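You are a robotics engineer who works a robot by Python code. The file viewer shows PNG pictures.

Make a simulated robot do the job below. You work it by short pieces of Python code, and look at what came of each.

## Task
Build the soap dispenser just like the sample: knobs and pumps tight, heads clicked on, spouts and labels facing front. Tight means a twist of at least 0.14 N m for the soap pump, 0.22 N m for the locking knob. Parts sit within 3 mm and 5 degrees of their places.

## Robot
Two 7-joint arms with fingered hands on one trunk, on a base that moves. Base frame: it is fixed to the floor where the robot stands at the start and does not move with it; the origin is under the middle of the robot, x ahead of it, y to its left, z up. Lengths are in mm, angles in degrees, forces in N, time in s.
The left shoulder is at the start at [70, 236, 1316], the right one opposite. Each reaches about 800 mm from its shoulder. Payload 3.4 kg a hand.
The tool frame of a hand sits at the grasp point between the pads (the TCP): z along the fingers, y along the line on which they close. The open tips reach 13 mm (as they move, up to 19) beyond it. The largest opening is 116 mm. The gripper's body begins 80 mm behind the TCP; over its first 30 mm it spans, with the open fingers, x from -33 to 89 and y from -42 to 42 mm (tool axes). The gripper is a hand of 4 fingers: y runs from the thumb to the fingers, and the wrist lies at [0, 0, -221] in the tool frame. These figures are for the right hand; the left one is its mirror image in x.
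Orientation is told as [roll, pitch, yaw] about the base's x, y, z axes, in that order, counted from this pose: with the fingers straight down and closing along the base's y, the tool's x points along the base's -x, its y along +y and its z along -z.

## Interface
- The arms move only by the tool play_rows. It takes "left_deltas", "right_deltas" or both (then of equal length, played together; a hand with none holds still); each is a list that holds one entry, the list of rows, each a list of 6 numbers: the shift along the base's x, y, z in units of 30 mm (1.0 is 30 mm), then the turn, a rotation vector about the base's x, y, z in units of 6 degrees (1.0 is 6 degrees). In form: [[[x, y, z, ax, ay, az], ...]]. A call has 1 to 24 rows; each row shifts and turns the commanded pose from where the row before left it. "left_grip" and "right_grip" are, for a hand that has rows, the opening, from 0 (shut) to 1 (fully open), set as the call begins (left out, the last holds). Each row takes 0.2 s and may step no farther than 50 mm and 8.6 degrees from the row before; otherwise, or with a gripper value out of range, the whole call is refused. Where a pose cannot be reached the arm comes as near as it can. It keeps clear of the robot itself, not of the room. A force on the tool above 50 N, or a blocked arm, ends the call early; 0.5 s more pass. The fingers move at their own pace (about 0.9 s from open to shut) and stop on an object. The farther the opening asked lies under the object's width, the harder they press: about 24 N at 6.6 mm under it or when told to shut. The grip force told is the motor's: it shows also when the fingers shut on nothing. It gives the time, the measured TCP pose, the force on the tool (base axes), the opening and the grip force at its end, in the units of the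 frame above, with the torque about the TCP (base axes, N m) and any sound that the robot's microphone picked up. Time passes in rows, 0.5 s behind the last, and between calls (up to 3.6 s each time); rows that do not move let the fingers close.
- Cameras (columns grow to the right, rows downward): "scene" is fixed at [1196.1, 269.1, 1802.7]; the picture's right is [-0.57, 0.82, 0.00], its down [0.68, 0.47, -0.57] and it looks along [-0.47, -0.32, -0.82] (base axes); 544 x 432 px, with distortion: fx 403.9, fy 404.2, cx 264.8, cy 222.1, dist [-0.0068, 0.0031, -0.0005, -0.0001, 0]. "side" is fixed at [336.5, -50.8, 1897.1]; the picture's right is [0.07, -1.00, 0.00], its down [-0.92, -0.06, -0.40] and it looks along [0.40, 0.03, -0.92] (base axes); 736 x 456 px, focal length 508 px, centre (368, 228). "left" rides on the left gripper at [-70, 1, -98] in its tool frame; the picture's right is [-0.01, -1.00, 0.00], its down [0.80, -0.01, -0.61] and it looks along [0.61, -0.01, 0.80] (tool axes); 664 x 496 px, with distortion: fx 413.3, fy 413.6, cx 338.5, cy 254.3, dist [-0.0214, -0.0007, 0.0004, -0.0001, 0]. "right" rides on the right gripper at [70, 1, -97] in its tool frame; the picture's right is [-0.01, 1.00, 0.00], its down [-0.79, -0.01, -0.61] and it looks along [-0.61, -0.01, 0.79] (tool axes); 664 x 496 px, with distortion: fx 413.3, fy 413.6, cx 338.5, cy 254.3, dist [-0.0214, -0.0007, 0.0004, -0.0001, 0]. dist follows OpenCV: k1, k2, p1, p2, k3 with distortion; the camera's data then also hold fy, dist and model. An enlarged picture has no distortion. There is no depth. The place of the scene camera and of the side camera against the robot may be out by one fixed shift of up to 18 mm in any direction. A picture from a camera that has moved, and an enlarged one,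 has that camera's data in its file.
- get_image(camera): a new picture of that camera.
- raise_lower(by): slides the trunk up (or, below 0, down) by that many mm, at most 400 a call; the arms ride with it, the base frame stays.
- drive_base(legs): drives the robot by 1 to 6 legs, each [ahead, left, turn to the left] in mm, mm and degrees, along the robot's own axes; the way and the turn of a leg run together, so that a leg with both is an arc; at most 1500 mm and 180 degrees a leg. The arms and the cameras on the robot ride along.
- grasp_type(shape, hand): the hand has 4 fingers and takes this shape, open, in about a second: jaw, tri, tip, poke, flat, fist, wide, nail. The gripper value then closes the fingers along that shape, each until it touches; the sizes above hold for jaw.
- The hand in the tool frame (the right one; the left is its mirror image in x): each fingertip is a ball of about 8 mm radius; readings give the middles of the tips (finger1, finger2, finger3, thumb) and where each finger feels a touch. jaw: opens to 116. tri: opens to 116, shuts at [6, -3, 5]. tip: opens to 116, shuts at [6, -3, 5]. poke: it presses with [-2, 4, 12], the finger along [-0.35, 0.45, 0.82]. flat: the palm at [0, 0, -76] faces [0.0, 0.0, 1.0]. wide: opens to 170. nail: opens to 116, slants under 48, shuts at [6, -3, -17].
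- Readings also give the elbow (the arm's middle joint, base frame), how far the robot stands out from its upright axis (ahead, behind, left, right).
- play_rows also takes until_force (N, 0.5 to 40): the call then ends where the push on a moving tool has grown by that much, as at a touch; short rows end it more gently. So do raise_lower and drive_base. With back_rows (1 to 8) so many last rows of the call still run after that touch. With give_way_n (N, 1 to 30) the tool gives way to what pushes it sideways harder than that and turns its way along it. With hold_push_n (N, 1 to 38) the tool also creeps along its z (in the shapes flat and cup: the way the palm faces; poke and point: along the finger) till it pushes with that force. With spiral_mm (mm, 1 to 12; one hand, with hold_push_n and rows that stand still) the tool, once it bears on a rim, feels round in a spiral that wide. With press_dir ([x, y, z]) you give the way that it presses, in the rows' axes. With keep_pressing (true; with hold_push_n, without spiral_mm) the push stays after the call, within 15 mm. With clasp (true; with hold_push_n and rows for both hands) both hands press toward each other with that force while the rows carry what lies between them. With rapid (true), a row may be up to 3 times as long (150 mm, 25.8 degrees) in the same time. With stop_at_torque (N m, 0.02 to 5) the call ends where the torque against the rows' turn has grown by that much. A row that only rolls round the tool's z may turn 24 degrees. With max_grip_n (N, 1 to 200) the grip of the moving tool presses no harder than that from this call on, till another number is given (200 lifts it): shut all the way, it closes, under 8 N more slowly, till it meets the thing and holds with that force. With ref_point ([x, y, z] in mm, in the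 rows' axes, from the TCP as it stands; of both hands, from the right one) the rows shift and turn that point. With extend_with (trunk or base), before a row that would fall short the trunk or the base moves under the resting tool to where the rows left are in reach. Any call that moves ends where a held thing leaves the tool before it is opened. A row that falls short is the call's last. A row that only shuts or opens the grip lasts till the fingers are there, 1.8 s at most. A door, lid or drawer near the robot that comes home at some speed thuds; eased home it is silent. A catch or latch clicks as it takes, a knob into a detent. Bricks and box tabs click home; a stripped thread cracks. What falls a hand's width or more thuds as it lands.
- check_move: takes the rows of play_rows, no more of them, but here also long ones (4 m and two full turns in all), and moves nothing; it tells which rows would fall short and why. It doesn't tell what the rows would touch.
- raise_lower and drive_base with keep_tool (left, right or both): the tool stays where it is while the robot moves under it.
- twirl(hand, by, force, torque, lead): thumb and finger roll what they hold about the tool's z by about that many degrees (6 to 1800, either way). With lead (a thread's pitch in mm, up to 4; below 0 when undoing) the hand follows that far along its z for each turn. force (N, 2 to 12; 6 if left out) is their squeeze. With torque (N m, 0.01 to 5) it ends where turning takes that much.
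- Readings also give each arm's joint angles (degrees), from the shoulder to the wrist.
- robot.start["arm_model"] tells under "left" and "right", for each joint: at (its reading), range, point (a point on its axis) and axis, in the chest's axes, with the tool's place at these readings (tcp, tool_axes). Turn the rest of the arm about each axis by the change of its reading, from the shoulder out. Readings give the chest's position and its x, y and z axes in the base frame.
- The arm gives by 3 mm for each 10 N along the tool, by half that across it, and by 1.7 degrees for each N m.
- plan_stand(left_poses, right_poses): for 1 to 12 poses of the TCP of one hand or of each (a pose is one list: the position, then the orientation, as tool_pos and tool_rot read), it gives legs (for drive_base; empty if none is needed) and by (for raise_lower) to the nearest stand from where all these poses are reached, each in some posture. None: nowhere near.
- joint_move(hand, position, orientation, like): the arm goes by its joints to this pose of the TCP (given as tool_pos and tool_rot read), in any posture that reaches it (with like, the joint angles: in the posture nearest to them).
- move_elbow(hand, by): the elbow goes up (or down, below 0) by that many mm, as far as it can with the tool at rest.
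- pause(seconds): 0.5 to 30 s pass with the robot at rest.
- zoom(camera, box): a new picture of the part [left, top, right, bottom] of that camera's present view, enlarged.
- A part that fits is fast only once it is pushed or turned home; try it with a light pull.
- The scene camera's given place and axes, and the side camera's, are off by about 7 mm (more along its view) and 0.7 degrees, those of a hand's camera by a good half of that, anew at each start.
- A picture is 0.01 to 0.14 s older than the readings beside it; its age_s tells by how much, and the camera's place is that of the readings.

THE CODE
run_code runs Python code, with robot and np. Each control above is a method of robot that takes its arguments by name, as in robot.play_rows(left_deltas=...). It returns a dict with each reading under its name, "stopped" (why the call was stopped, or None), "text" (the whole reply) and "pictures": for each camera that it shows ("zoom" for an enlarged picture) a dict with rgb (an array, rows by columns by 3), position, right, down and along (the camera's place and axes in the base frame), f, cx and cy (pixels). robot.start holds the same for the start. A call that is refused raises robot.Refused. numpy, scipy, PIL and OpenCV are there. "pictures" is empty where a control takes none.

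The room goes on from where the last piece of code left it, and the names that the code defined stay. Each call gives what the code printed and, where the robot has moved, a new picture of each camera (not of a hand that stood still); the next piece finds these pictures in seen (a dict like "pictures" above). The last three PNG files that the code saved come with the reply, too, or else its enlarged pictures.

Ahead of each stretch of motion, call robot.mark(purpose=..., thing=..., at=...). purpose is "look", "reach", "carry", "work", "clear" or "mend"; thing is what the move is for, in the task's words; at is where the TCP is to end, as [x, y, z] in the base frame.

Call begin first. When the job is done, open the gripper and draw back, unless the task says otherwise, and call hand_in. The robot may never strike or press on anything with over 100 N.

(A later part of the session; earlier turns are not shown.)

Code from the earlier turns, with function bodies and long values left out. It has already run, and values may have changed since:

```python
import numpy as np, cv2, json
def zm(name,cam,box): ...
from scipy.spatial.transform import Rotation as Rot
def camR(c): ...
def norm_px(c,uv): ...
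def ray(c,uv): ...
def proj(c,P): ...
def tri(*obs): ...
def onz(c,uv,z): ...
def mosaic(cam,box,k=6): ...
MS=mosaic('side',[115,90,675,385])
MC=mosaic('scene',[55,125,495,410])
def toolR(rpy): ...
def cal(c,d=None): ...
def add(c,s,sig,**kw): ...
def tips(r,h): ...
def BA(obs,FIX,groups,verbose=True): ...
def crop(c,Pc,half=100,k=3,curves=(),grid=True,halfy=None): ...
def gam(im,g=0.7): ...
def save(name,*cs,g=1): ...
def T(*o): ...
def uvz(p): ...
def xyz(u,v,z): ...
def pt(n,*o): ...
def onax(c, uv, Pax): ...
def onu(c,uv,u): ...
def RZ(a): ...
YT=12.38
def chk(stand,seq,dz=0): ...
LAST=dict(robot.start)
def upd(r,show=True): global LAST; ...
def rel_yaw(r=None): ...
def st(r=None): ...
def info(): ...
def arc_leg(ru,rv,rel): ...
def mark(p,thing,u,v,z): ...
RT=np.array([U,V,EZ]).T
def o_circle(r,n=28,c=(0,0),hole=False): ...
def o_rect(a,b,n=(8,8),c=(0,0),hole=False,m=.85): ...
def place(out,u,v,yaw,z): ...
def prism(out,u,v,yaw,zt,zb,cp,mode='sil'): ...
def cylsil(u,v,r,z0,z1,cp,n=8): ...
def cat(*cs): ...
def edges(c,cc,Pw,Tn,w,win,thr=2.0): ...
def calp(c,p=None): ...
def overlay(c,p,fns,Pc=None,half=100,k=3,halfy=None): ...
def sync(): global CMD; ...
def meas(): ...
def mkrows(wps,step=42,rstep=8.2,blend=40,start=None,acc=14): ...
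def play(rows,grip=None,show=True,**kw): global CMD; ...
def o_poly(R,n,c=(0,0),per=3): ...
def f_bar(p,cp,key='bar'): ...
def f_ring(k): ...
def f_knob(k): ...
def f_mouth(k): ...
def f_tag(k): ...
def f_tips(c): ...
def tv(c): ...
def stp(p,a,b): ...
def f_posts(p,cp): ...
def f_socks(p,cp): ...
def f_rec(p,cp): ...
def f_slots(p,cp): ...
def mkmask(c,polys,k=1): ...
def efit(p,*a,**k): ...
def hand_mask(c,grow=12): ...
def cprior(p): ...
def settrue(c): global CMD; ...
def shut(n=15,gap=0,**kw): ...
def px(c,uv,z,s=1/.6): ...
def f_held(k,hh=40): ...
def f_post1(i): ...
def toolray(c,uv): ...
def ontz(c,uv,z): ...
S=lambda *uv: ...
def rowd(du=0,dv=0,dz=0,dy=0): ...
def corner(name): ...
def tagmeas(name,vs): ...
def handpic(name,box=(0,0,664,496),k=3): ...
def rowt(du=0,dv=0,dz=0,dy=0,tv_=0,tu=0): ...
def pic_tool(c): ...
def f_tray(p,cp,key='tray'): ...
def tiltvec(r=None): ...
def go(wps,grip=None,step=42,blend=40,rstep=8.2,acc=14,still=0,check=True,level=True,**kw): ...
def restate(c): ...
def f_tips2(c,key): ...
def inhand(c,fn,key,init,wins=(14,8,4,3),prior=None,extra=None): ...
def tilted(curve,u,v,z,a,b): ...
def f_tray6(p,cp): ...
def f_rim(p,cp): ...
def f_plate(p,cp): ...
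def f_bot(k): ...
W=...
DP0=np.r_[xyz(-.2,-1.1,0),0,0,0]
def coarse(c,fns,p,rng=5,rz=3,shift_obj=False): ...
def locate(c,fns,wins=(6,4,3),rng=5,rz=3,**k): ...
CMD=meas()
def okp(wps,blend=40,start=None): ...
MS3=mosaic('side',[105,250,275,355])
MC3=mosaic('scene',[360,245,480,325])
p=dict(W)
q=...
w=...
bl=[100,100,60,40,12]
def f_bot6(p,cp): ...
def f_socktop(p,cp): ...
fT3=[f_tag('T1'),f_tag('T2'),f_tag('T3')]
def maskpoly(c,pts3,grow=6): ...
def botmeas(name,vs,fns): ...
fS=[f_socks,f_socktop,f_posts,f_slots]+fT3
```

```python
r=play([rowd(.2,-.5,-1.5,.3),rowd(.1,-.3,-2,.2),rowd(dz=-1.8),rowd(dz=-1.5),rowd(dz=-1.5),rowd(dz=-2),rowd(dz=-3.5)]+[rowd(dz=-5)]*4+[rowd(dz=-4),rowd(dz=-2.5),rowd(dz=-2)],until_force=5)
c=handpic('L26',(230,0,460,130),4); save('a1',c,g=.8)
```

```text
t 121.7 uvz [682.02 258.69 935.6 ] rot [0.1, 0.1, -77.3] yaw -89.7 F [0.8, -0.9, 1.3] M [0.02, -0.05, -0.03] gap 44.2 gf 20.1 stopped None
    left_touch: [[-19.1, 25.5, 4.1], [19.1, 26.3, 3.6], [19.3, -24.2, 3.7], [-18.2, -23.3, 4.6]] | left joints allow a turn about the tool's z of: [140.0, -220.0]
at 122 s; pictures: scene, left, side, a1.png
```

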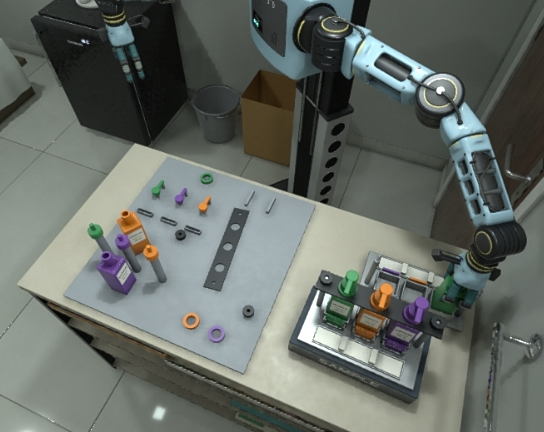

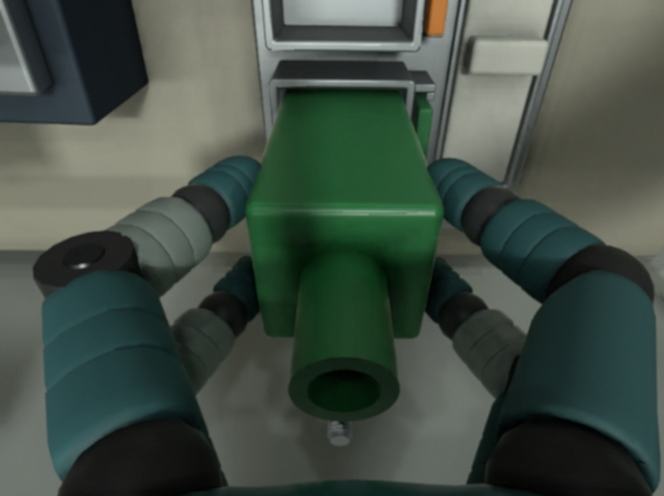

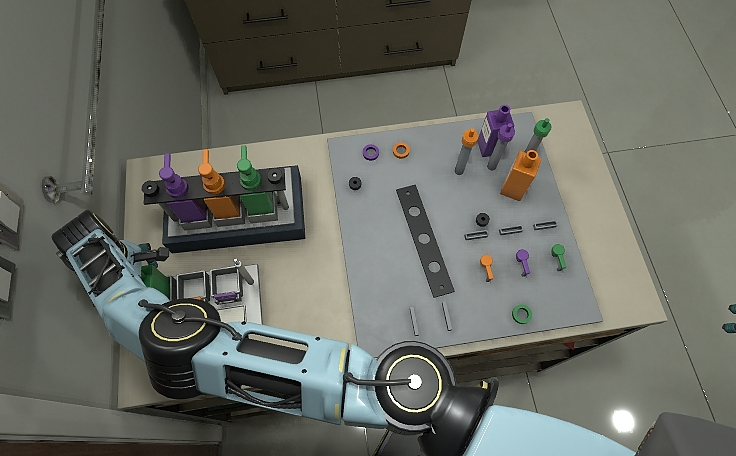

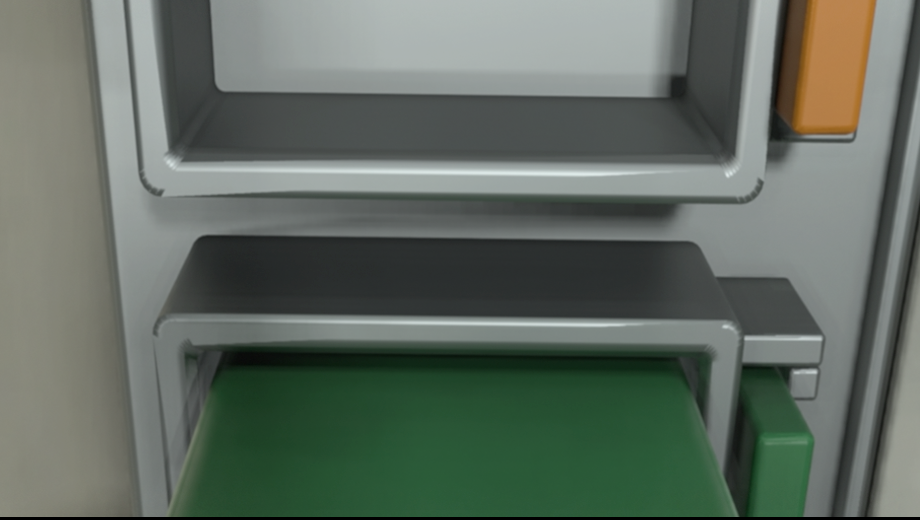

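```python
mark('clear','shampoo bottle',682.7,258.8,1025)
r=play([[0.]*6],grip=68)
lc=dict(robot.start['pictures']['left'],cam='left'); t0,R0=pic_tool(lc)
def toolpt(uv,x):
    o,d=ray(cal(lc),uv); o=(o-t0)@R0; d=d@R0; return o+d*(x-o[0])/d[0]
for y,uv in ((8,(161,238)),(23,(110,249)),(30,(84,256)),(57,(42,267)),(66,(59,261))): print(y,toolpt(uv,-32),toolpt(uv,-30))
for nm,uv in (('mid joint y=23',(226,212)),('mid joint y=57',(130,208))): print(nm,toolpt(uv,-19))
def f_pump(k):
    def f(p,cp):
        R,zt,h,rs,zs=p['pumpd']; u,v,yaw=p[k][:3]; dz=p[k][3] if len(p[k])>3 else 0.
        return cat(prism(o_poly(R,12,per=2),u,v,yaw,zt+dz,zt+dz-h,cp,'sil'),cylsil(u,v,rs,zt+dz+4,zs+dz-2,cp,6),prism(o_circle(rs-.3,12),u,v,0,zs+dz-.3,zs,cp,'far'))
    return f
W['pumpd']=np.array([16.5,979,20,4.8,999.])
for k,v in (('Po',-437.2),('Pp',-517.3),('Pg',-597.3)): W[k]=np.array([884,v,0.])
best={}
for k in ('Po','Pp','Pg'):
    res=[]
    for y in (0,10,20):
        p=dict(W); p[k]=np.r_[W[k][:2],y]; q=efit(p,[k],[(c_,f_pump(k)) for c_ in (MS,MC)],wins=(8,4,3),verbose=False)
        e=[edges(c_,calp(c_),*f_pump(k)(q,calp(c_)['position']),3) for c_ in (MS,MC)]
        res.append((sum(np.minimum(np.abs(np.einsum('ij,ij->i',proj(calp(c_),f_pump(k)(q,calp(c_)['position'])[0])-a[0],a[1])),1.5).sum() for c_,a in zip((MS,MC),e)),q[k]))
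    W[k]=min(res,key=lambda a:a[0])[1]
W=efit(W,['Po','Pp','Pg','pumpd'],[(c_,f_pump(k)) for c_ in (MS,MC) for k in ('Po','Pp','Pg')],wins=(5,3,3))
for k in ('Po','Pp','Pg','pumpd'): print(k,W[k])
fP=[f_pump(k) for k in ('Po','Pp','Pg')]
save('a1',overlay(MS,W,fP,half=300,k=1.4,halfy=130),overlay(MC,W,fP,half=240,k=1.4,halfy=130))
```

```text
t 122.9 uvz [683.22 259.04 932.7 ] rot [0.0, 0.1, -77.3] yaw -89.7 F [0.0, 1.2, -0.3] M [0.01, 0.03, 0.02] gap 66.9 gf 0.0 stopped None
    left_mean force: [0.46, -0.73, 1.4] | left joints allow a turn about the tool's z of: [140.0, -220.0]
8 [-32.    34.49 -42.25] [-30.    35.96 -39.46]
23 [-32.    42.32 -45.63] [-30.    44.15 -42.99]
30 [-32.    45.94 -47.65] [-30.    47.93 -45.1 ]
57 [-32.    51.54 -50.66] [-30.    53.79 -48.25]
66 [-32.    49.53 -49.05] [-30.    51.69 -46.57]
mid joint y=23 [-19.    31.23 -12.51]
mid joint y=57 [-19.    56.76 -10.76]
fit [(40, 0.16), (40, 0.38), (41, 0.27), (38, 0.14), (40, 0.29), (40, 0.27)]
Po [ 883.47 -436.6     0.83]
Pp [ 883.51 -516.64   -4.1 ]
Pg [ 883.56 -596.64   -0.97]
pumpd [  16.57  978.82   19.55    4.9  1001.  ]
at 123 s; pictures: scene, left, side, a1.png
```

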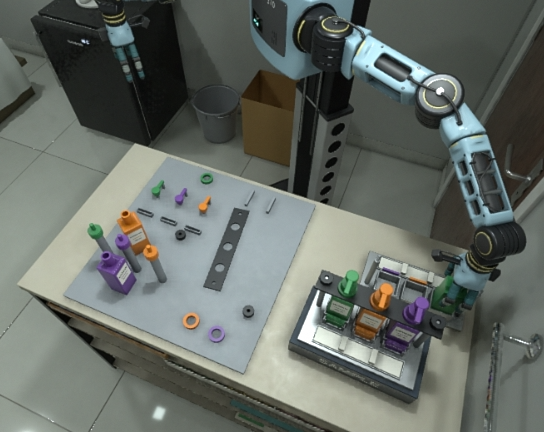

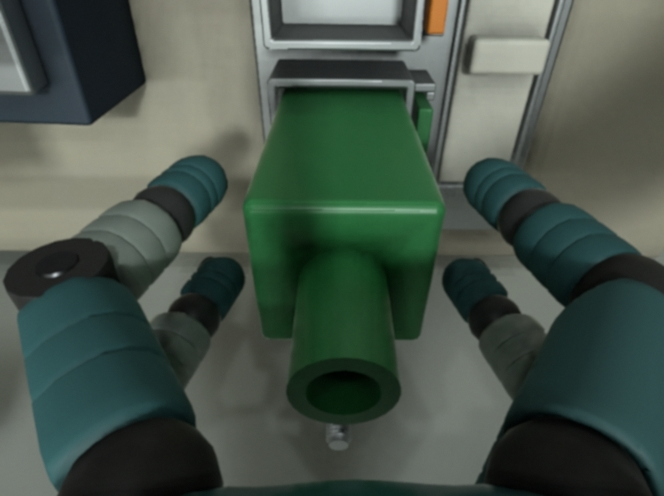

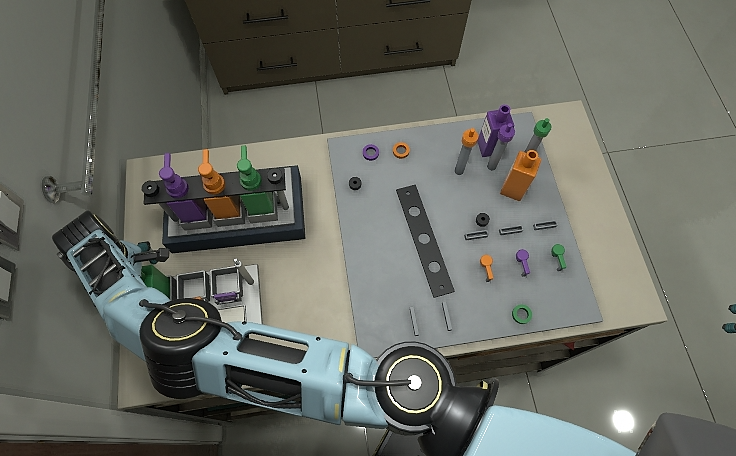

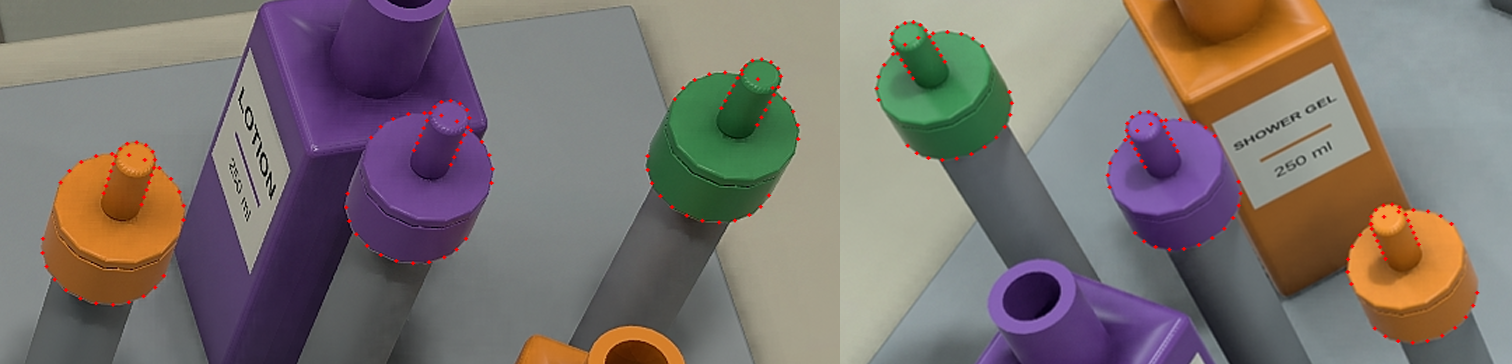

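```python
def hand_spheres(ytip):
    ky=np.interp(ytip,[8,23,30,42,57,66],[35,43,47,51,52.5,50.5]); kz=np.interp(ytip,[8,23,30,42,57,66],[-41,-44,-46,-48,-49.5,-48])
    my=np.interp(ytip,[8,23,57,66],[19,31.2,57,62]); mz=np.interp(ytip,[8,23,57,66],[-10,-12.5,-12,-12]); S=[]
    for sx in (-19,19):
        for sy in (-1,1):
            ch=[((ytip,5),8.3),((my,mz),9.8),((ky,kz),11),((ky,kz),13.3),((28,-88),13)]
            for i,((a,ra),(b,rb)) in enumerate(zip(ch[:-1],ch[1:])):
                for t in np.linspace(0,1,6): S.append([sx,sy*(a[0]+(b[0]-a[0])*t),a[1]+(b[1]-a[1])*t,ra+(rb-ra)*t])
    for x in np.linspace(-20,20,4):
        for y in np.linspace(-29,29,5):
            for z in (-90,-110): S.append([x,y,z,14])
    for x in (-45,-60,-75): S.append([x,0,-100 if x==-75 else -115,19 if x==-75 else 12])
    S.append([47,0,-128,22]); return np.array(S)
def handR(yaw,lean=0):   # uvz axes; lean>0: the wrist goes toward the camera's side
    return RZ(yaw)@Rot.from_euler('y',lean,degrees=True).as_matrix()@np.diag([-1.,1,-1])
def cyl_d(S,u,v,r,z0,z1):
    dr=np.hypot(S[:,0]-u,S[:,1]-v)-r; dz=np.maximum(z0-S[:,2],S[:,2]-z1)
    return (np.hypot(np.maximum(dr,0),np.maximum(dz,0))+np.minimum(np.maximum(dr,dz),0)-S[:,3]).min()
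def clear(tcp,yaw,ytip,obst,lean=0,up=70):
    H=hand_spheres(ytip); R=handR(yaw,lean); best=1e9
    for dz in np.arange(0,up+1,5):
        S=np.c_[H[:,:3]@R.T+np.array(tcp)+[0,0,dz],H[:,3]]; best=min(best,min(cyl_d(S,*o) for o in obst))
    return round(float(best),1)
def pumps(ks=('Po','Pp','Pg')): return [o for k in ks for o in ((*W[k][:2],16.6,959,979),(*W[k][:2],5,979,1001),(*W[k][:2],11,829,959))]
for nm,B,yaws in (('orange',W['Bo'],(-213.3,-123.3,-33.3)),('purple',W['Bp'],(-178.5,-88.5))):
    for yaw in yaws:
        for z in (932.5,945):
            for lean in (0,12,-12):
                R=RZ(yaw); print(nm,yaw,z,lean,[clear(np.r_[B[:2],z]+R@[sx,0,0],yaw,yt,pumps(),lean) for sx,yt in ((0,39),(0,31),(3,39),(-3,39))])
```

```text
orange -213.3 932.5 0 [-5.2, -3.5, -2.8, -7.5]
orange -213.3 932.5 12 [3.8, 4.7, 6.5, 1.3]
orange -213.3 932.5 -12 [-11.7, -9.3, -9.9, -13.2]
orange -213.3 945 0 [-0.8, 1.6, 1.5, -2.9]
orange -213.3 945 12 [4.8, 7.4, 7.1, 2.5]
orange -213.3 945 -12 [-6.9, -5.1, -5.2, -8.2]
orange -123.3 932.5 0 [6.8, 9.1, 6.8, 5.5]
orange -123.3 932.5 12 [4.4, 6.7, 3.6, 5.4]
orange -123.3 932.5 -12 [3.6, 6.0, 4.3, 3.1]
orange -123.3 945 0 [10.9, 12.2, 10.9, 9.8]
orange -123.3 945 12 [10.4, 11.7, 9.4, 11.3]
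orange -123.3 945 -12 [9.4, 9.5, 10.3, 7.7]
orange -33.3 932.5 0 [-5.2, -3.5, -7.5, -2.8]
orange -33.3 932.5 12 [-11.7, -9.3, -13.2, -9.9]
orange -33.3 932.5 -12 [3.8, 4.7, 1.3, 6.5]
orange -33.3 945 0 [-0.8, 1.6, -2.9, 1.5]
orange -33.3 945 12 [-6.9, -5.1, -8.2, -5.2]
orange -33.3 945 -12 [4.8, 7.4, 2.5, 7.1]
purple -178.5 932.5 0 [11.3, 12.8, 8.8, 13.9]
purple -178.5 932.5 12 [3.6, 4.4, 1.3, 5.9]
purple -178.5 932.5 -12 [19.6, 14.6, 17.5, 21.9]
purple -178.5 945 0 [14.8, 15.1, 12.6, 17.1]
purple -178.5 945 12 [5.6, 6.9, 3.6, 7.7]
purple -178.5 945 -12 [19.6, 14.6, 17.5, 21.9]
purple -88.5 932.5 0 [-16.4, -14.9, -18.3, -13.5]
purple -88.5 932.5 12 [-20.4, -17.7, -20.4, -19.4]
purple -88.5 932.5 -12 [-11.1, -10.2, -13.4, -11.2]
purple -88.5 945 0 [-14.8, -11.9, -17.3, -12.1]
purple -88.5 945 12 [-17.1, -15.0, -18.6, -15.0]
purple -88.5 945 -12 [-11.1, -8.2, -13.4, -8.5]
at 123 s; pictures: none, as the robot has not moved
```

```python
print([clear(np.r_[W['Bo'][:2],z]+RZ(-213.3)@[2,0,0],-213.3,yt,pumps(),15) for z,yt in ((940,39),(940,42),(936,39))])
def stand():
    b=LAST['robot x, y, heading']; return np.r_[uvz(np.array([b[0],b[1],0]))[:2],b[2]-YT]
def virt(stn,wps,dz=0):
    s0=stand(); out=[]
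    for w in wps:
        p=RZ(s0[2]-stn[2])@[w[0]-stn[0],w[1]-stn[1],0]; out.append((p[0]+s0[0],p[1]+s0[1],w[2]-dz,w[3]+s0[2]-stn[2]))
    return out
def okl(wps):
    rows=[]; p0=CMD.copy()
    for w in wps:
        d=np.array(w)-p0; rows.append(rowd(*d)); p0=np.array(w)
    return robot.check_move(left_deltas=[rows])['text'].split('\n')[0][:230]
sync(); pre=[(682.7,258.8,1020,-90),(720,0,1020,-120)]
for Fs in ((188,-335,-62),(190,-330,-68),(185,-350,-56)):
    print(Fs,okl(pre+virt(Fs,[(800,-400,1030,-180),(936,-524,1030,-178.5),(936,-524,935,-178.5),(936,-524,1005,-178.5),(945,-380,1005,-170),(760,-200,1000,-130),(632,30,995,-95),(635,130,995,-90),(682.7,118.8,995,-90),(682.7,118.8,936,-90),(682.7,118.8,1020,-90),(682.7,188.8,1020,-90),(682.7,188.8,940,-90)])))
```

```text
[6.9, 5.5, 6.9]
(188, -335, -62) left hand would fall short: row 9, 10 (row 9: joint 2, 5 at its end (1 is at the shoulder); short by 99.0 mm and 13.0 degrees; another posture of the arm reaches the last pose; with extend_with the robot looks for a place from whi
(190, -330, -68) left hand would fall short: row 9, 10 (row 9: joint 2, 5 at its end (1 is at the shoulder); short by 175.0 mm and 24.0 degrees; another posture of the arm reaches the last pose; with extend_with the robot looks for a place from wh
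(185, -350, -56) left hand would fall short: row 5 (row 5: the arm is stretched; short by 35.0 mm and 0.0 degrees; another posture of the arm reaches the last pose; with extend_with the robot looks for a place from which the rows are in reach)
at 123 s; pictures: scene, side
```

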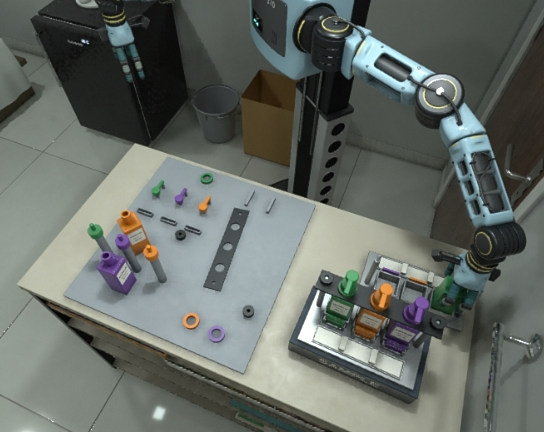

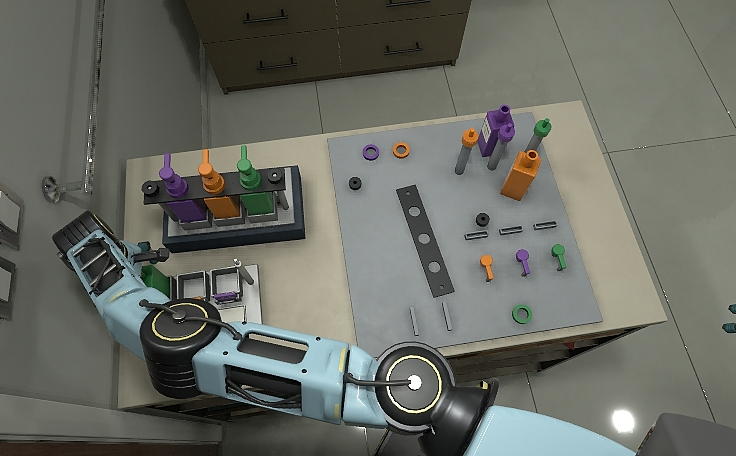

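```python
def tilt_now():
    R=RT.T@toolR(LAST['left_tool_rot']); M=RZ(-rel_yaw())@R@np.diag([-1.,1,-1]); return np.degrees(Rot.from_matrix(M).as_rotvec())[:2]
LEAN=0.
def go(wps,grip=None,step=42,blend=40,rstep=8.0,acc=14,still=0,check=True,lean=None,i0=2,i1=0,**kw):
    global LEAN
    if lean is not None: LEAN=lean
    rows,Q=mkrows(wps,step,rstep,blend,acc=acc)
    if 24<len(rows)+still<=28: rows,Q=mkrows(wps,48.5,8.2,blend,acc=max(acc,20))
    t0=tilt_now(); t1=np.array([0,LEAN])
    if np.linalg.norm(t1-t0)>0.45:
        n=len(rows); i0=min(i0,n-1); fr=np.clip((np.arange(n+1)-i0)/max(n-i0-i1,1),0,1)
        Rs=[RT@RZ(Q[i,3])@Rot.from_rotvec(np.radians(np.r_[t0+(t1-t0)*fr[i],0])).as_matrix() for i in range(n+1)]
        for i,q in enumerate(rows): q[3:]=[float(a) for a in np.degrees(Rot.from_matrix(Rs[i+1]@Rs[i].T).as_rotvec())/6]
    rows+=[[0.]*6]*still
    chunks=[rows] if len(rows)<=24 else [rows[:len(rows)//2],rows[len(rows)//2:]]
    if check:
        t=robot.check_move(left_deltas=[rows if len(rows)<=24 else [[float(a) for a in np.sum(rows[i:i+2],axis=0)] for i in range(0,len(rows),2)]])['text']
        if not t.startswith('every row is in reach'): raise RuntimeError(t)
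    global CMD
    for i,ch in enumerate(chunks):
        r=play(ch,grip if i==0 else None,**kw)
        if r['stopped']: break
    CMD=np.array(wps[-1],float)
    print('    rows',len(rows),'meas-cmd',meas()-CMD,'tilt',tilt_now()); return r
go_=np.r_[W['Bo'][:2],0]+RZ(-213.3)@[2,0,0]
mark('reach','shower gel bottle',go_[0],go_[1],940)
go([(683,259,1018,-89.7),(700,0,1018,-125),(745,-400,1022,-198),(go_[0]-6,go_[1]+3,1020,-213.3),(go_[0]-2,go_[1]+1,992,-213.3)],blend=[20,80,80,12],lean=15,i0=6,i1=2,still=1); info()
c=handpic('L27'); hand_mask(c); q=locate(c,[f_bot('Bo')]+fP)
save('a1',overlay(c,q,[f_bot('Bo')]+fP,Pc=(1000,700),half=900,k=.5,halfy=700),g=.8)
```

```text
t 128.6 uvz [ 809.18 -545.88  992.4 ] rot [0.3, 14.9, 159.3] yaw -213.1 F [0.3, 0.5, 0.2] M [-0.03, -0.01, 0.01] gap 66.9 gf 0.0 stopped None
    left joints allow a turn about the tool's z of: [120.0, -270.0]
    rows 22 meas-cmd [-2.82  2.22  0.4   0.22] tilt [ 0.3 14.9]
joints [72.2, 34.4, -72.4, 67.5, 64.7, -79.0, -51.4] elbow [ 634.74 -237.51 1210.8 ] base [ 170.01 -320.19] -40.2 chest z 1276.6
tips [[-19.1, 41.6, 4.7], [18.9, 42.0, 5.4], [19.5, -41.5, 3.5], [-18.5, -41.6, 3.0]]
fit [(64, 0.32), (0, None), (6, 1.83), (39, 0.31)]
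dp [ 0.31 -1.04 -0.62] [-0.09 -0.38  0.  ] sd [0.12 0.06 0.11 0.05 0.05 0.05]
true TCP [ 809.85 -546.74  992.58 -213.09]
at 129 s; pictures: scene, left, side, a1.png
```

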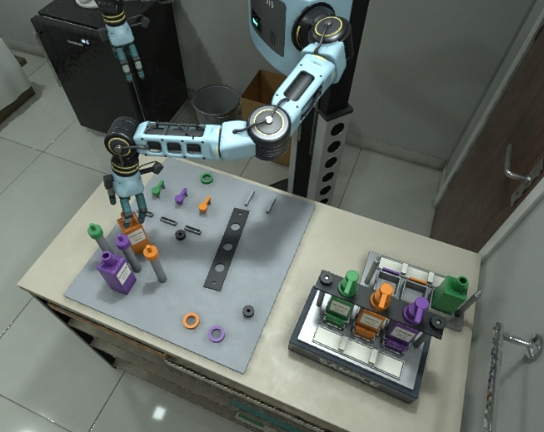

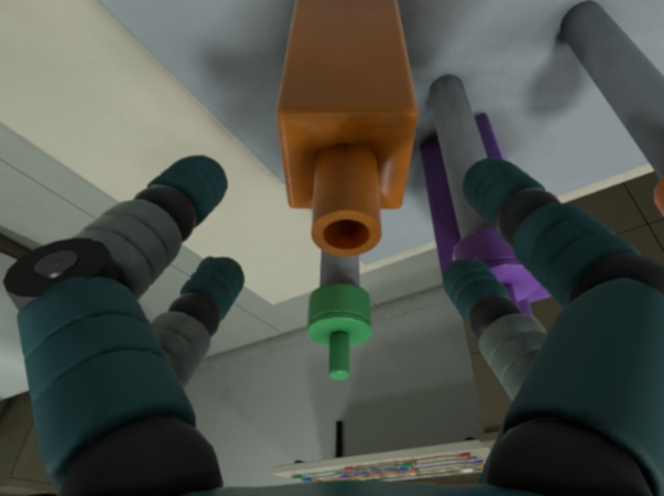

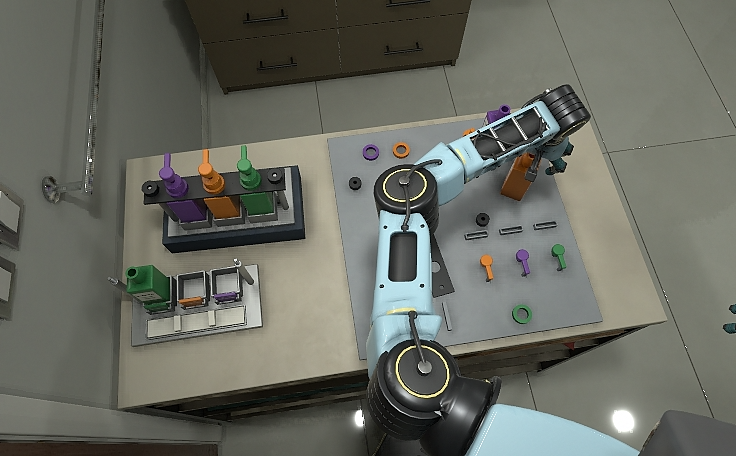

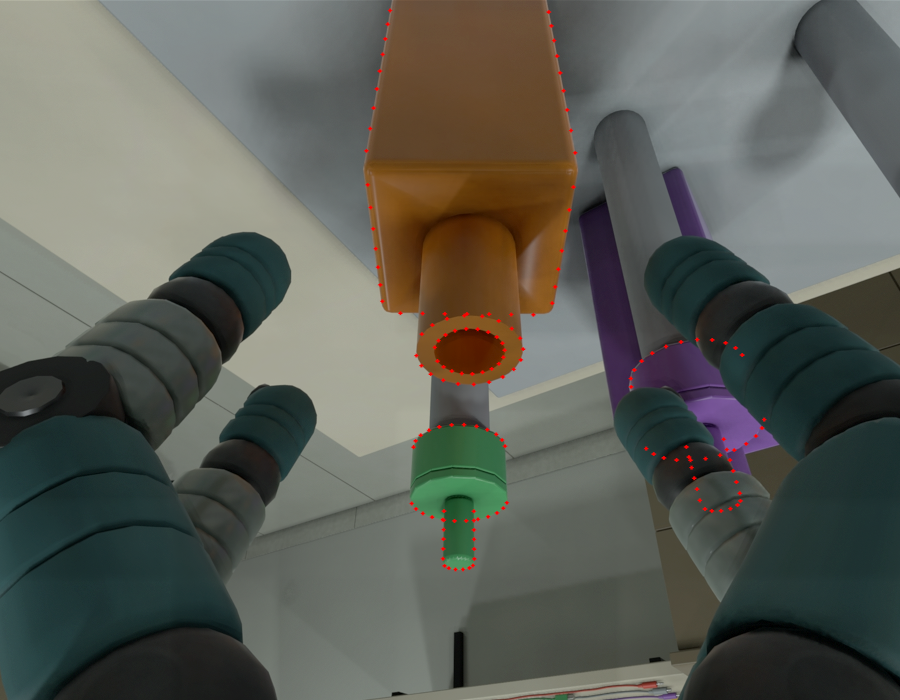

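```python
go([(go_[0]-1.5,go_[1]+1,972,-213.3),(go_[0],go_[1],939,-213.3)],grip=63,step=14,acc=7,blend=10,until_force=6)
r=shut(20)
mark('carry','shower gel bottle',682.7,186.8,943)
w=[(go_[0]-3,go_[1]+2,1002,-213.3),(740,-430,1003,-185),(715,-200,1003,-135),(632,30,1002,-92),(634,170,1001,-90),(682.7,186.8,1000,-90),(682.7,186.8,983,-90)]; bl=[25,80,100,60,30,12]
print(okp(w,bl))
```

```text
t 131.3 uvz [ 814.06 -549.3   939.3 ] rot [0.3, 14.7, 159.4] yaw -213.0 F [-0.2, -0.7, 0.1] M [-0.02, 0.02, -0.04] gap 62.2 gf 0.1 stopped None
    left joints allow a turn about the tool's z of: [120.0, -270.0]
    rows 5 meas-cmd [ 0.06 -0.21  0.3   0.32] tilt [ 0.3 14.7]
t 132.7 uvz [ 814.06 -549.3   938.8 ] rot [0.3, 14.9, 159.3] yaw -213.1 F [0.4, 0.5, 0.9] M [-0.04, -0.01, -0.01] gap 44.9 gf 20.3 stopped None
    left_mean force: [-0.14, 0.12, 0.1] | left_touch: [[-18.6, 25.7, 3.8], [19.2, 25.0, 4.2], [19.0, -24.6, 4.6], [-19.0, -24.9, 3.8]] | left joints allow a turn about the tool's z of: [120.0, -270.0]
    tips [[-18.5, 30.1, 4.5], [18.7, 30.2, 4.1], [18.6, -30.1, 4.3], [-18.4, -30.3, 3.5]]
every row is in reach
at 133 s; pictures: scene, left, side
```

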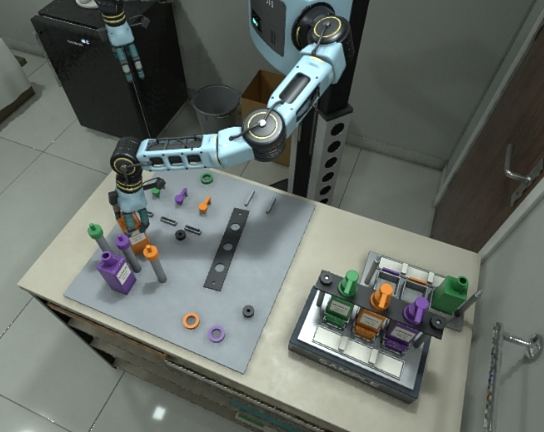

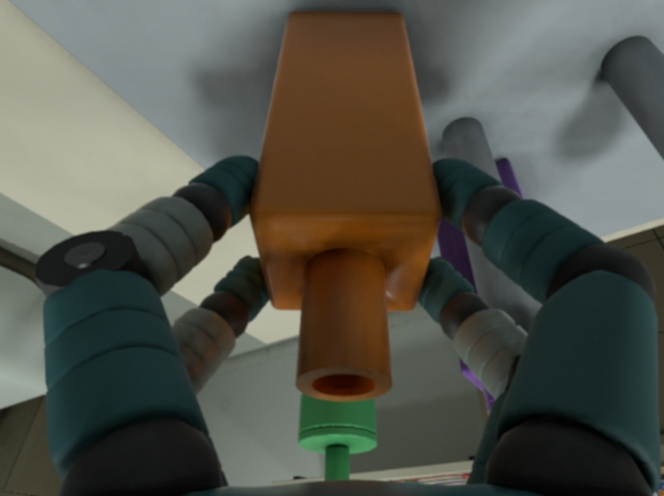

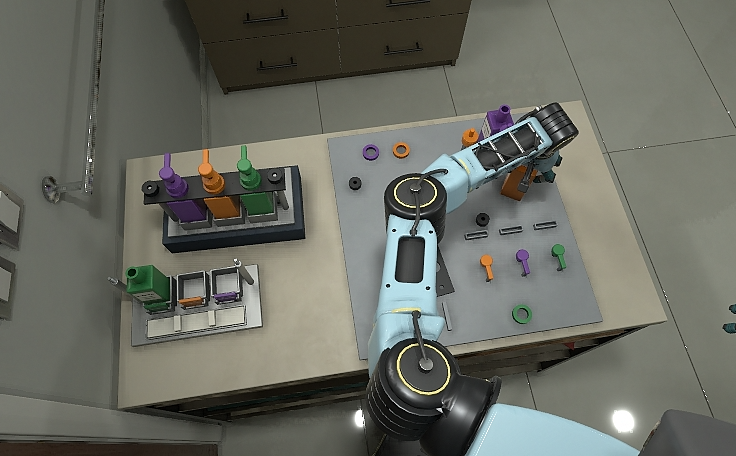

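```python
go(w,blend=bl,still=1); info()
W['Gn']=np.array([682.7,258.8,180,4.])
def botmeas(name,vs,fns,zg,xo=0):
    c=handpic(name); hand_mask(c,6); t=uvz(c['tcp'])+[0,xo,0]; c['dp']=DP0.copy(); hb=zg-828.9
    cb=maskpoly(c,[xyz(t[0]+a,t[1]+b,t[2]+h) for a in (-26,26) for b in (-26,26) for h in (-hb-1,122-hb)]+[xyz(t[0]+a,t[1]+b,t[2]+156-hb) for a in (-13,13) for b in (-13,13)])
    locate(cb,fns); c['dp']=cb['dp']; p=dict(W); p['b6']=np.array([CMD[0],CMD[1]+xo,CMD[3]+270,CMD[2]-zg,0,0]); p['b6'][[0,1,3]]+=coarse(c,[f_bot6],p,3,2)
    q=inhand(c,f_bot6,'b6',p['b6'],wins=(8,5,3)); b=q['b6']; print('bottom off',b[0]-682.7,b[1]-vs,'yaw',b[2]-180,'bottom z',828.9+b[3])
    save(name,overlay(c,q,[f_bot6]+fns,Pc=(1000,450),half=650,k=.8,halfy=450),g=.8); return b
b=botmeas('L28',188.8,fS,939,2)
```

```text
t 138.4 uvz [682.15 187.   985.  ] rot [0.0, 15.0, -77.5] yaw -89.9 F [-0.7, -0.2, -2.1] M [0.01, -0.02, -0.02] gap 44.8 gf 19.6 stopped None
    left_touch: [[-18.4, 24.4, 3.3], [18.5, 25.0, 3.8], [18.9, -25.4, 4.2], [-17.6, -24.8, 3.5]] | left joints allow a turn about the tool's z of: [170.0, -170.0]
    rows 23 meas-cmd [-0.55  0.2   2.    0.12] tilt [ 0. 15.]
joints [64.0, 129.3, -99.6, 90.5, 91.0, -60.5, 3.6] elbow [ 415.16   81.18 1341.1 ] base [ 170.01 -320.19] -40.2 chest z 1277.0
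tips [[-18.5, 30.1, 4.5], [18.7, 30.2, 4.1], [19.6, -29.1, 3.4], [-17.4, -29.5, 3.8]]
fit [(0, None), (0, None), (0, None), (0, None), (0, None), (7, 0.18), (0, None)]
dp [-1.5   0.05  0.31] [-0.    0.01  0.  ] sd [0.82 1.02 2.73 0.15 0.15 0.15]
true TCP [681.74 187.98 985.13 -90.03]
fit [(69, 0.39)]
b6 [681.43 189.34 180.28  45.38  -0.1    0.48] sd [0.15 0.08 0.32 0.08 0.08 0.06]
bottom off -1.2685198751935332 0.5416761420412115 yaw 0.28321164821869615 bottom z 874.2795483388161
at 138 s; pictures: scene, left, side, L28.png
```

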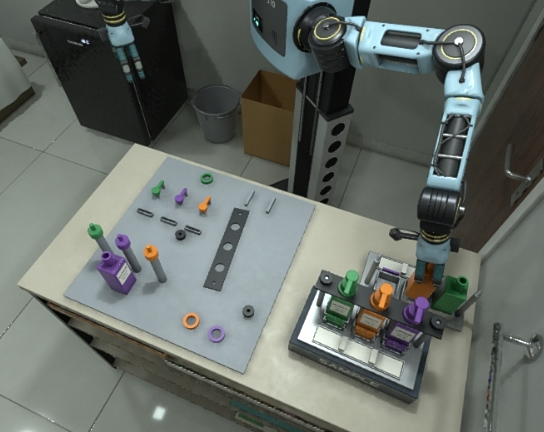

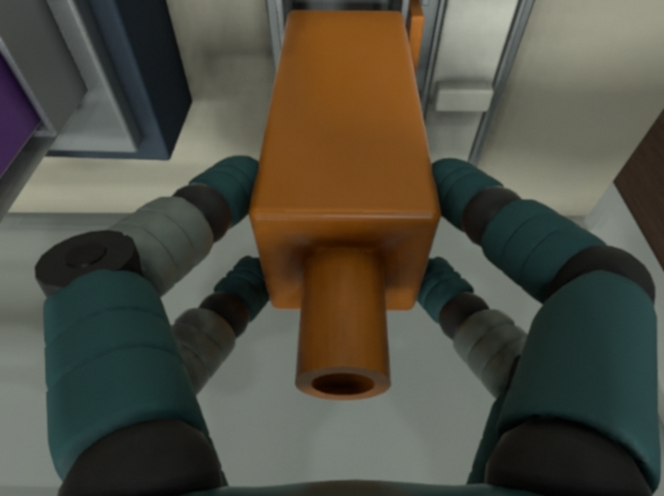

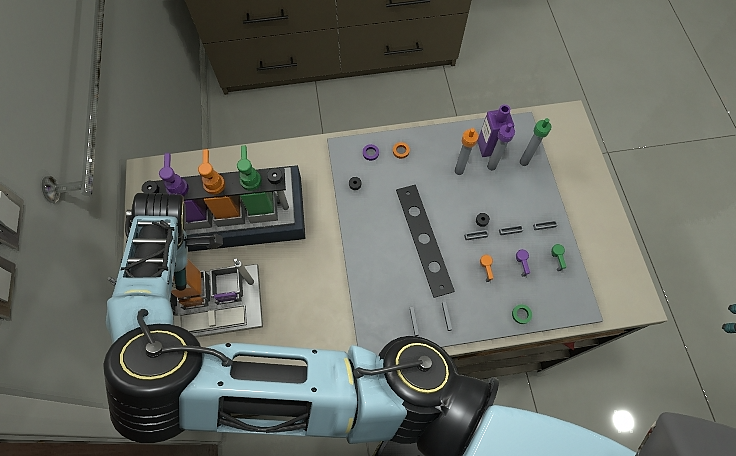

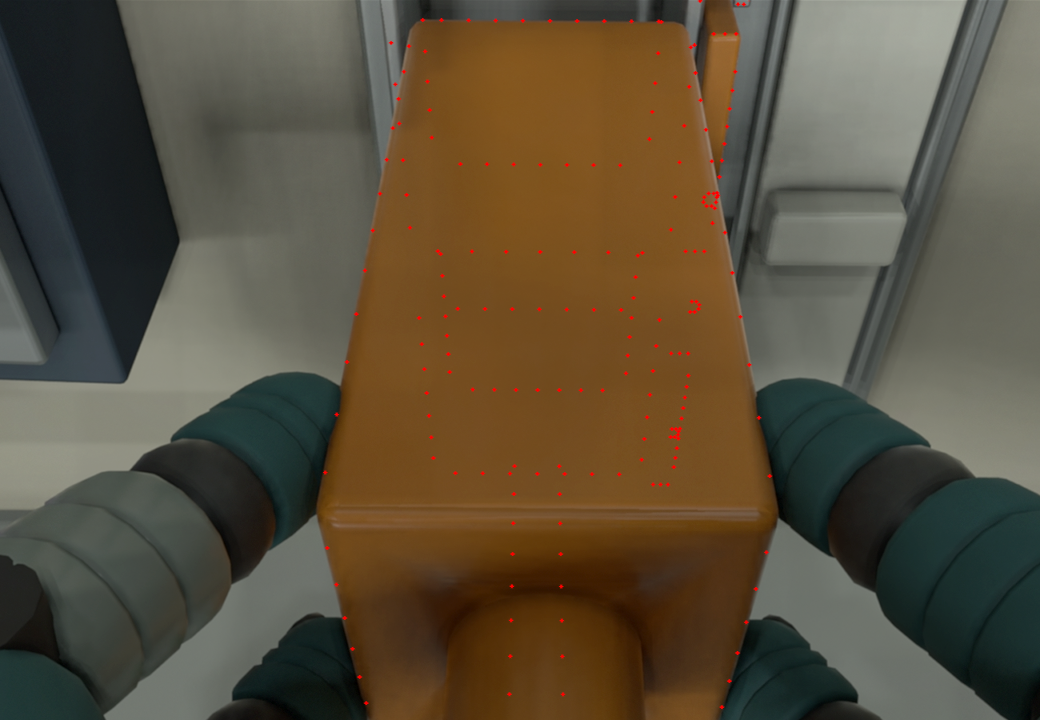

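```python
s1=mosaic('side',[150,245,272,320]); s2=mosaic('scene',[385,250,475,322])
p=dict(W); p['b6']=b.copy()
q=efit(p,['b6'],[(s1,f_bot6),(s2,f_bot6)],wins=(5,3,3),prior=lambda p:[(p['b6'][2:]-b[2:])/[.3,1,.15,.15]]); print(q['b6'],q['_sd'])
save('a1',overlay(s1,q,[f_bot6,f_socks],Pc=xyz(682,189,890),half=150,k=2.2),overlay(s2,q,[f_bot6,f_socks],Pc=xyz(682,189,900),half=150,k=2.2))
```

```text
fit [(61, 0.44), (50, 0.71)]
[681.25 188.96 180.3   45.43  -0.28   0.48] {'b6': array([0.13, 0.11, 0.23, 0.24, 0.08, 0.09])}
at 138 s; pictures: a1.png
```

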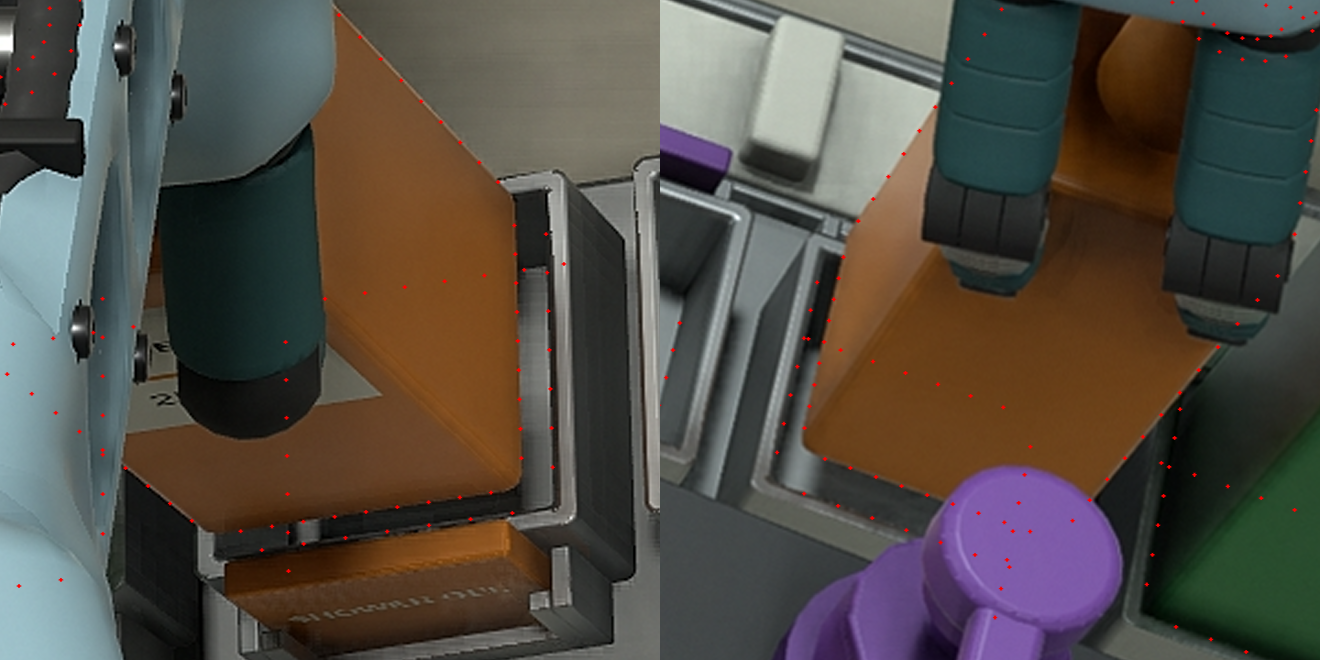

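```python
r=play([rowd(.9,0,-1.8,-.2),rowd(.5,0,-2.5,-.1),rowd(dz=-2),rowd(dz=-1.7),rowd(dz=-1.5),rowd(dz=-2),rowd(dz=-3.5)]+[rowd(dz=-5)]*4+[rowd(dz=-4),rowd(dz=-2.5),rowd(dz=-1.5)],until_force=5)
if r['left_tool_pos'][2]<946:
    mark('clear','shower gel bottle',682.7,180,1025); r=play([[0.]*6],grip=68)
```

```text
t 141.9 uvz [685.16 186.24 943.5 ] rot [-0.1, 15.0, -77.7] yaw -90.1 F [-1.0, 1.3, -1.6] M [-0.01, 0.05, -0.02] gap 44.8 gf 20.0 stopped stopped in row 14 (left hand): the force on the tool changed by as much as was asked; the commanded pose now lies on the row's line, as far along as the tool got
    left_touch: [[-19.6, 24.9, 4.0], [18.7, 24.8, 3.6], [19.5, -24.7, 4.1], [-18.4, -24.3, 3.7]] | left joints allow a turn about the tool's z of: [170.0, -160.0] | stopped in row 14 (left hand): the force on the tool changed by as much as was asked; the commanded pose now lies on the row's line, as far along as the tool got
t 143.1 uvz [685.19 185.92 942.7 ] rot [0.1, 15.0, -77.6] yaw -90.0 F [0.1, -0.1, 0.3] M [0.01, -0.01, -0.03] gap 67.8 gf 0.1 stopped None
    left_mean force: [-0.65, 0.4, -0.06] | left joints allow a turn about the tool's z of: [170.0, -160.0]
at 143 s; pictures: scene, left, side
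```

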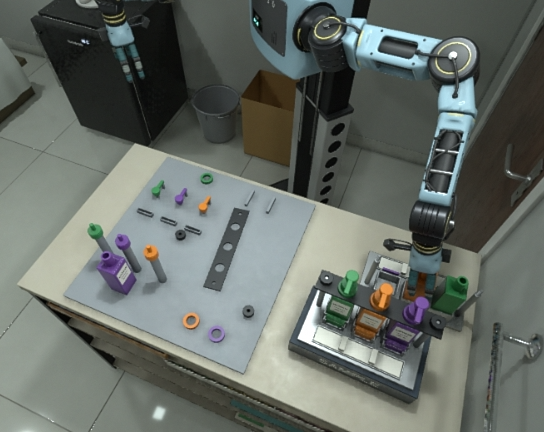

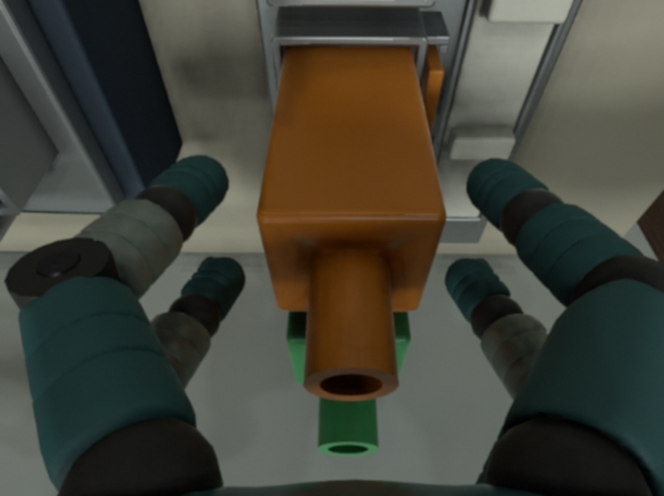

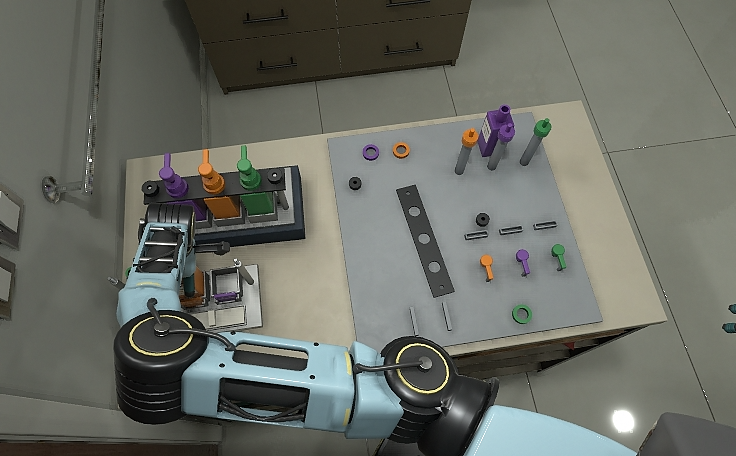

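```python
print(meas(), stand())
sync()
mark('reach','lotion bottle',937,-523.9,936)
go([(685,186,1024,-90),(705,0,1026,-118),(745,-190,1030,-150.7)],blend=[20,80],lean=0,i0=4); info()
r=upd(robot.drive_base(legs=[arc_leg(190,-325,-68)])); info(); sync()
```

```text
[685.19 185.92 942.7  -89.98] [ 170.01 -320.19  -40.18]
t 147.1 uvz [ 744.78 -189.07 1029.8 ] rot [0.2, 0.0, -138.4] yaw -150.8 F [-0.2, 0.1, -0.4] M [-0.05, -0.02, -0.03] gap 67.4 gf 0.1 stopped None
    left joints allow a turn about the tool's z of: [160.0, -180.0]
    rows 13 meas-cmd [-0.22  0.93 -0.2  -0.08] tilt [ 0.2 -0. ]
joints [59.2, 100.7, -67.0, 111.9, 92.4, -80.9, -8.5] elbow [ 537.25   32.47 1301.5 ] base [ 170.01 -320.19] -40.2 chest z 1276.9
tips [[-19.0, 42.3, 5.2], [19.0, 41.6, 5.2], [18.6, -42.9, 5.2], [-18.8, -41.7, 4.1]]
t 149.0 uvz [ 759.59 -479.81 1029.9 ] rot [0.2, -0.1, -166.5] yaw -178.9 F [0.3, 0.7, 0.2] M [-0.02, 0.0, 0.02] gap 67.4 gf 0.0 stopped None
joints [59.2, 100.7, -67.0, 111.9, 92.4, -80.9, -8.5] elbow [ 677.58 -185.99 1297.9 ] base [ 184.16 -327.09] -68.2 chest z 1277.4
tips [[-19.0, 42.3, 5.2], [19.0, 41.6, 5.2], [18.6, -42.9, 5.2], [-18.8, -41.7, 4.1]]
at 149 s; pictures: scene, right, left, side
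```

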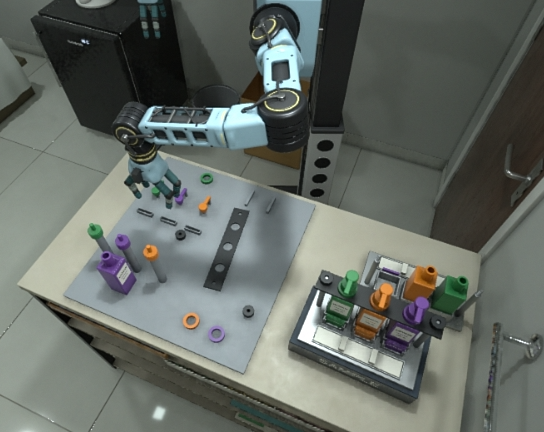

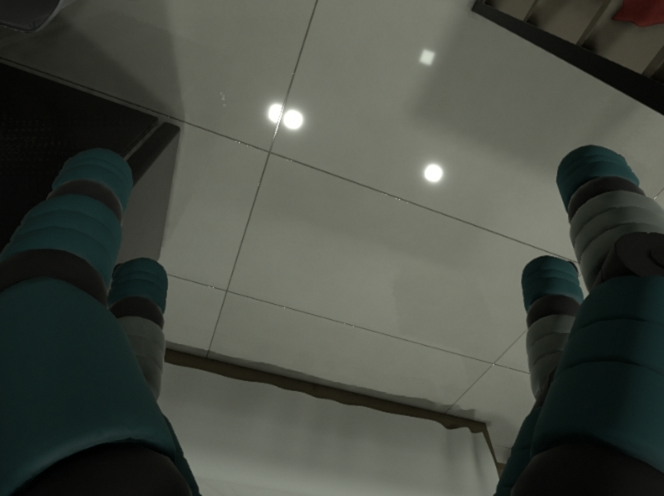

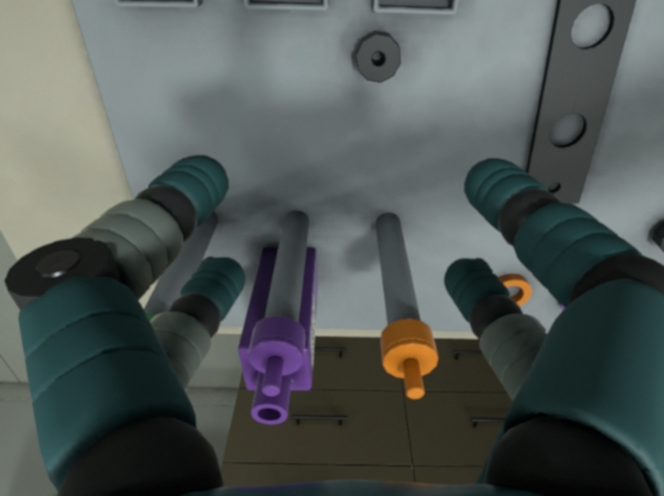

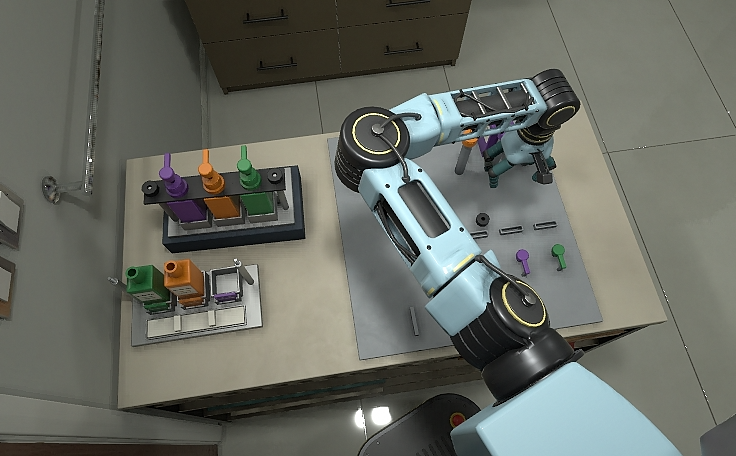

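```python
print(okl([(937,-523.9,1028,-178.5),(937,-523.9,937,-178.5)]),clear((937,-523.9,937),-178.5,42,pumps()))
go([(937.5,-523.9,1030,-178.5),(937.5,-523.9,985,-178.5)],blend=14,step=32,still=1); info()
c=handpic('L29'); hand_mask(c); q=locate(c,[f_bot('Bp'),f_pump('Pp')])
save('a1',overlay(c,q,[f_bot('Bp'),f_pump('Pp')],Pc=(1000,550),half=600,k=.55,halfy=550),g=.8)
```

```text
every row is in reach 12.4
t 152.2 uvz [ 935.97 -526.1   983.5 ] rot [0.2, -0.2, -166.2] yaw -178.6 F [-0.1, -0.2, 0.4] M [0.01, -0.01, -0.01] gap 67.4 gf 0.1 stopped None
    left joints allow a turn about the tool's z of: [130.0, -210.0]
    rows 10 meas-cmd [-1.53 -2.2  -1.5  -0.08] tilt [ 0.2 -0.2]
joints [63.5, 66.6, -60.2, 45.9, 79.3, -86.5, -43.4] elbow [ 699.96 -327.99 1229.3 ] base [ 184.16 -327.09] -68.2 chest z 1276.8
tips [[-19.0, 42.3, 5.2], [19.0, 41.6, 5.2], [18.6, -42.9, 5.2], [-18.8, -41.7, 4.1]]
fit [(55, 0.31), (32, 0.64)]
dp [-0.28 -0.58  0.07] [ 0.01 -0.08 -0.17] sd [0.07 0.05 0.13 0.04 0.09 0.06]
true TCP [ 936.76 -525.07  984.2  -178.64]
at 152 s; pictures: scene, left, side, a1.png
```

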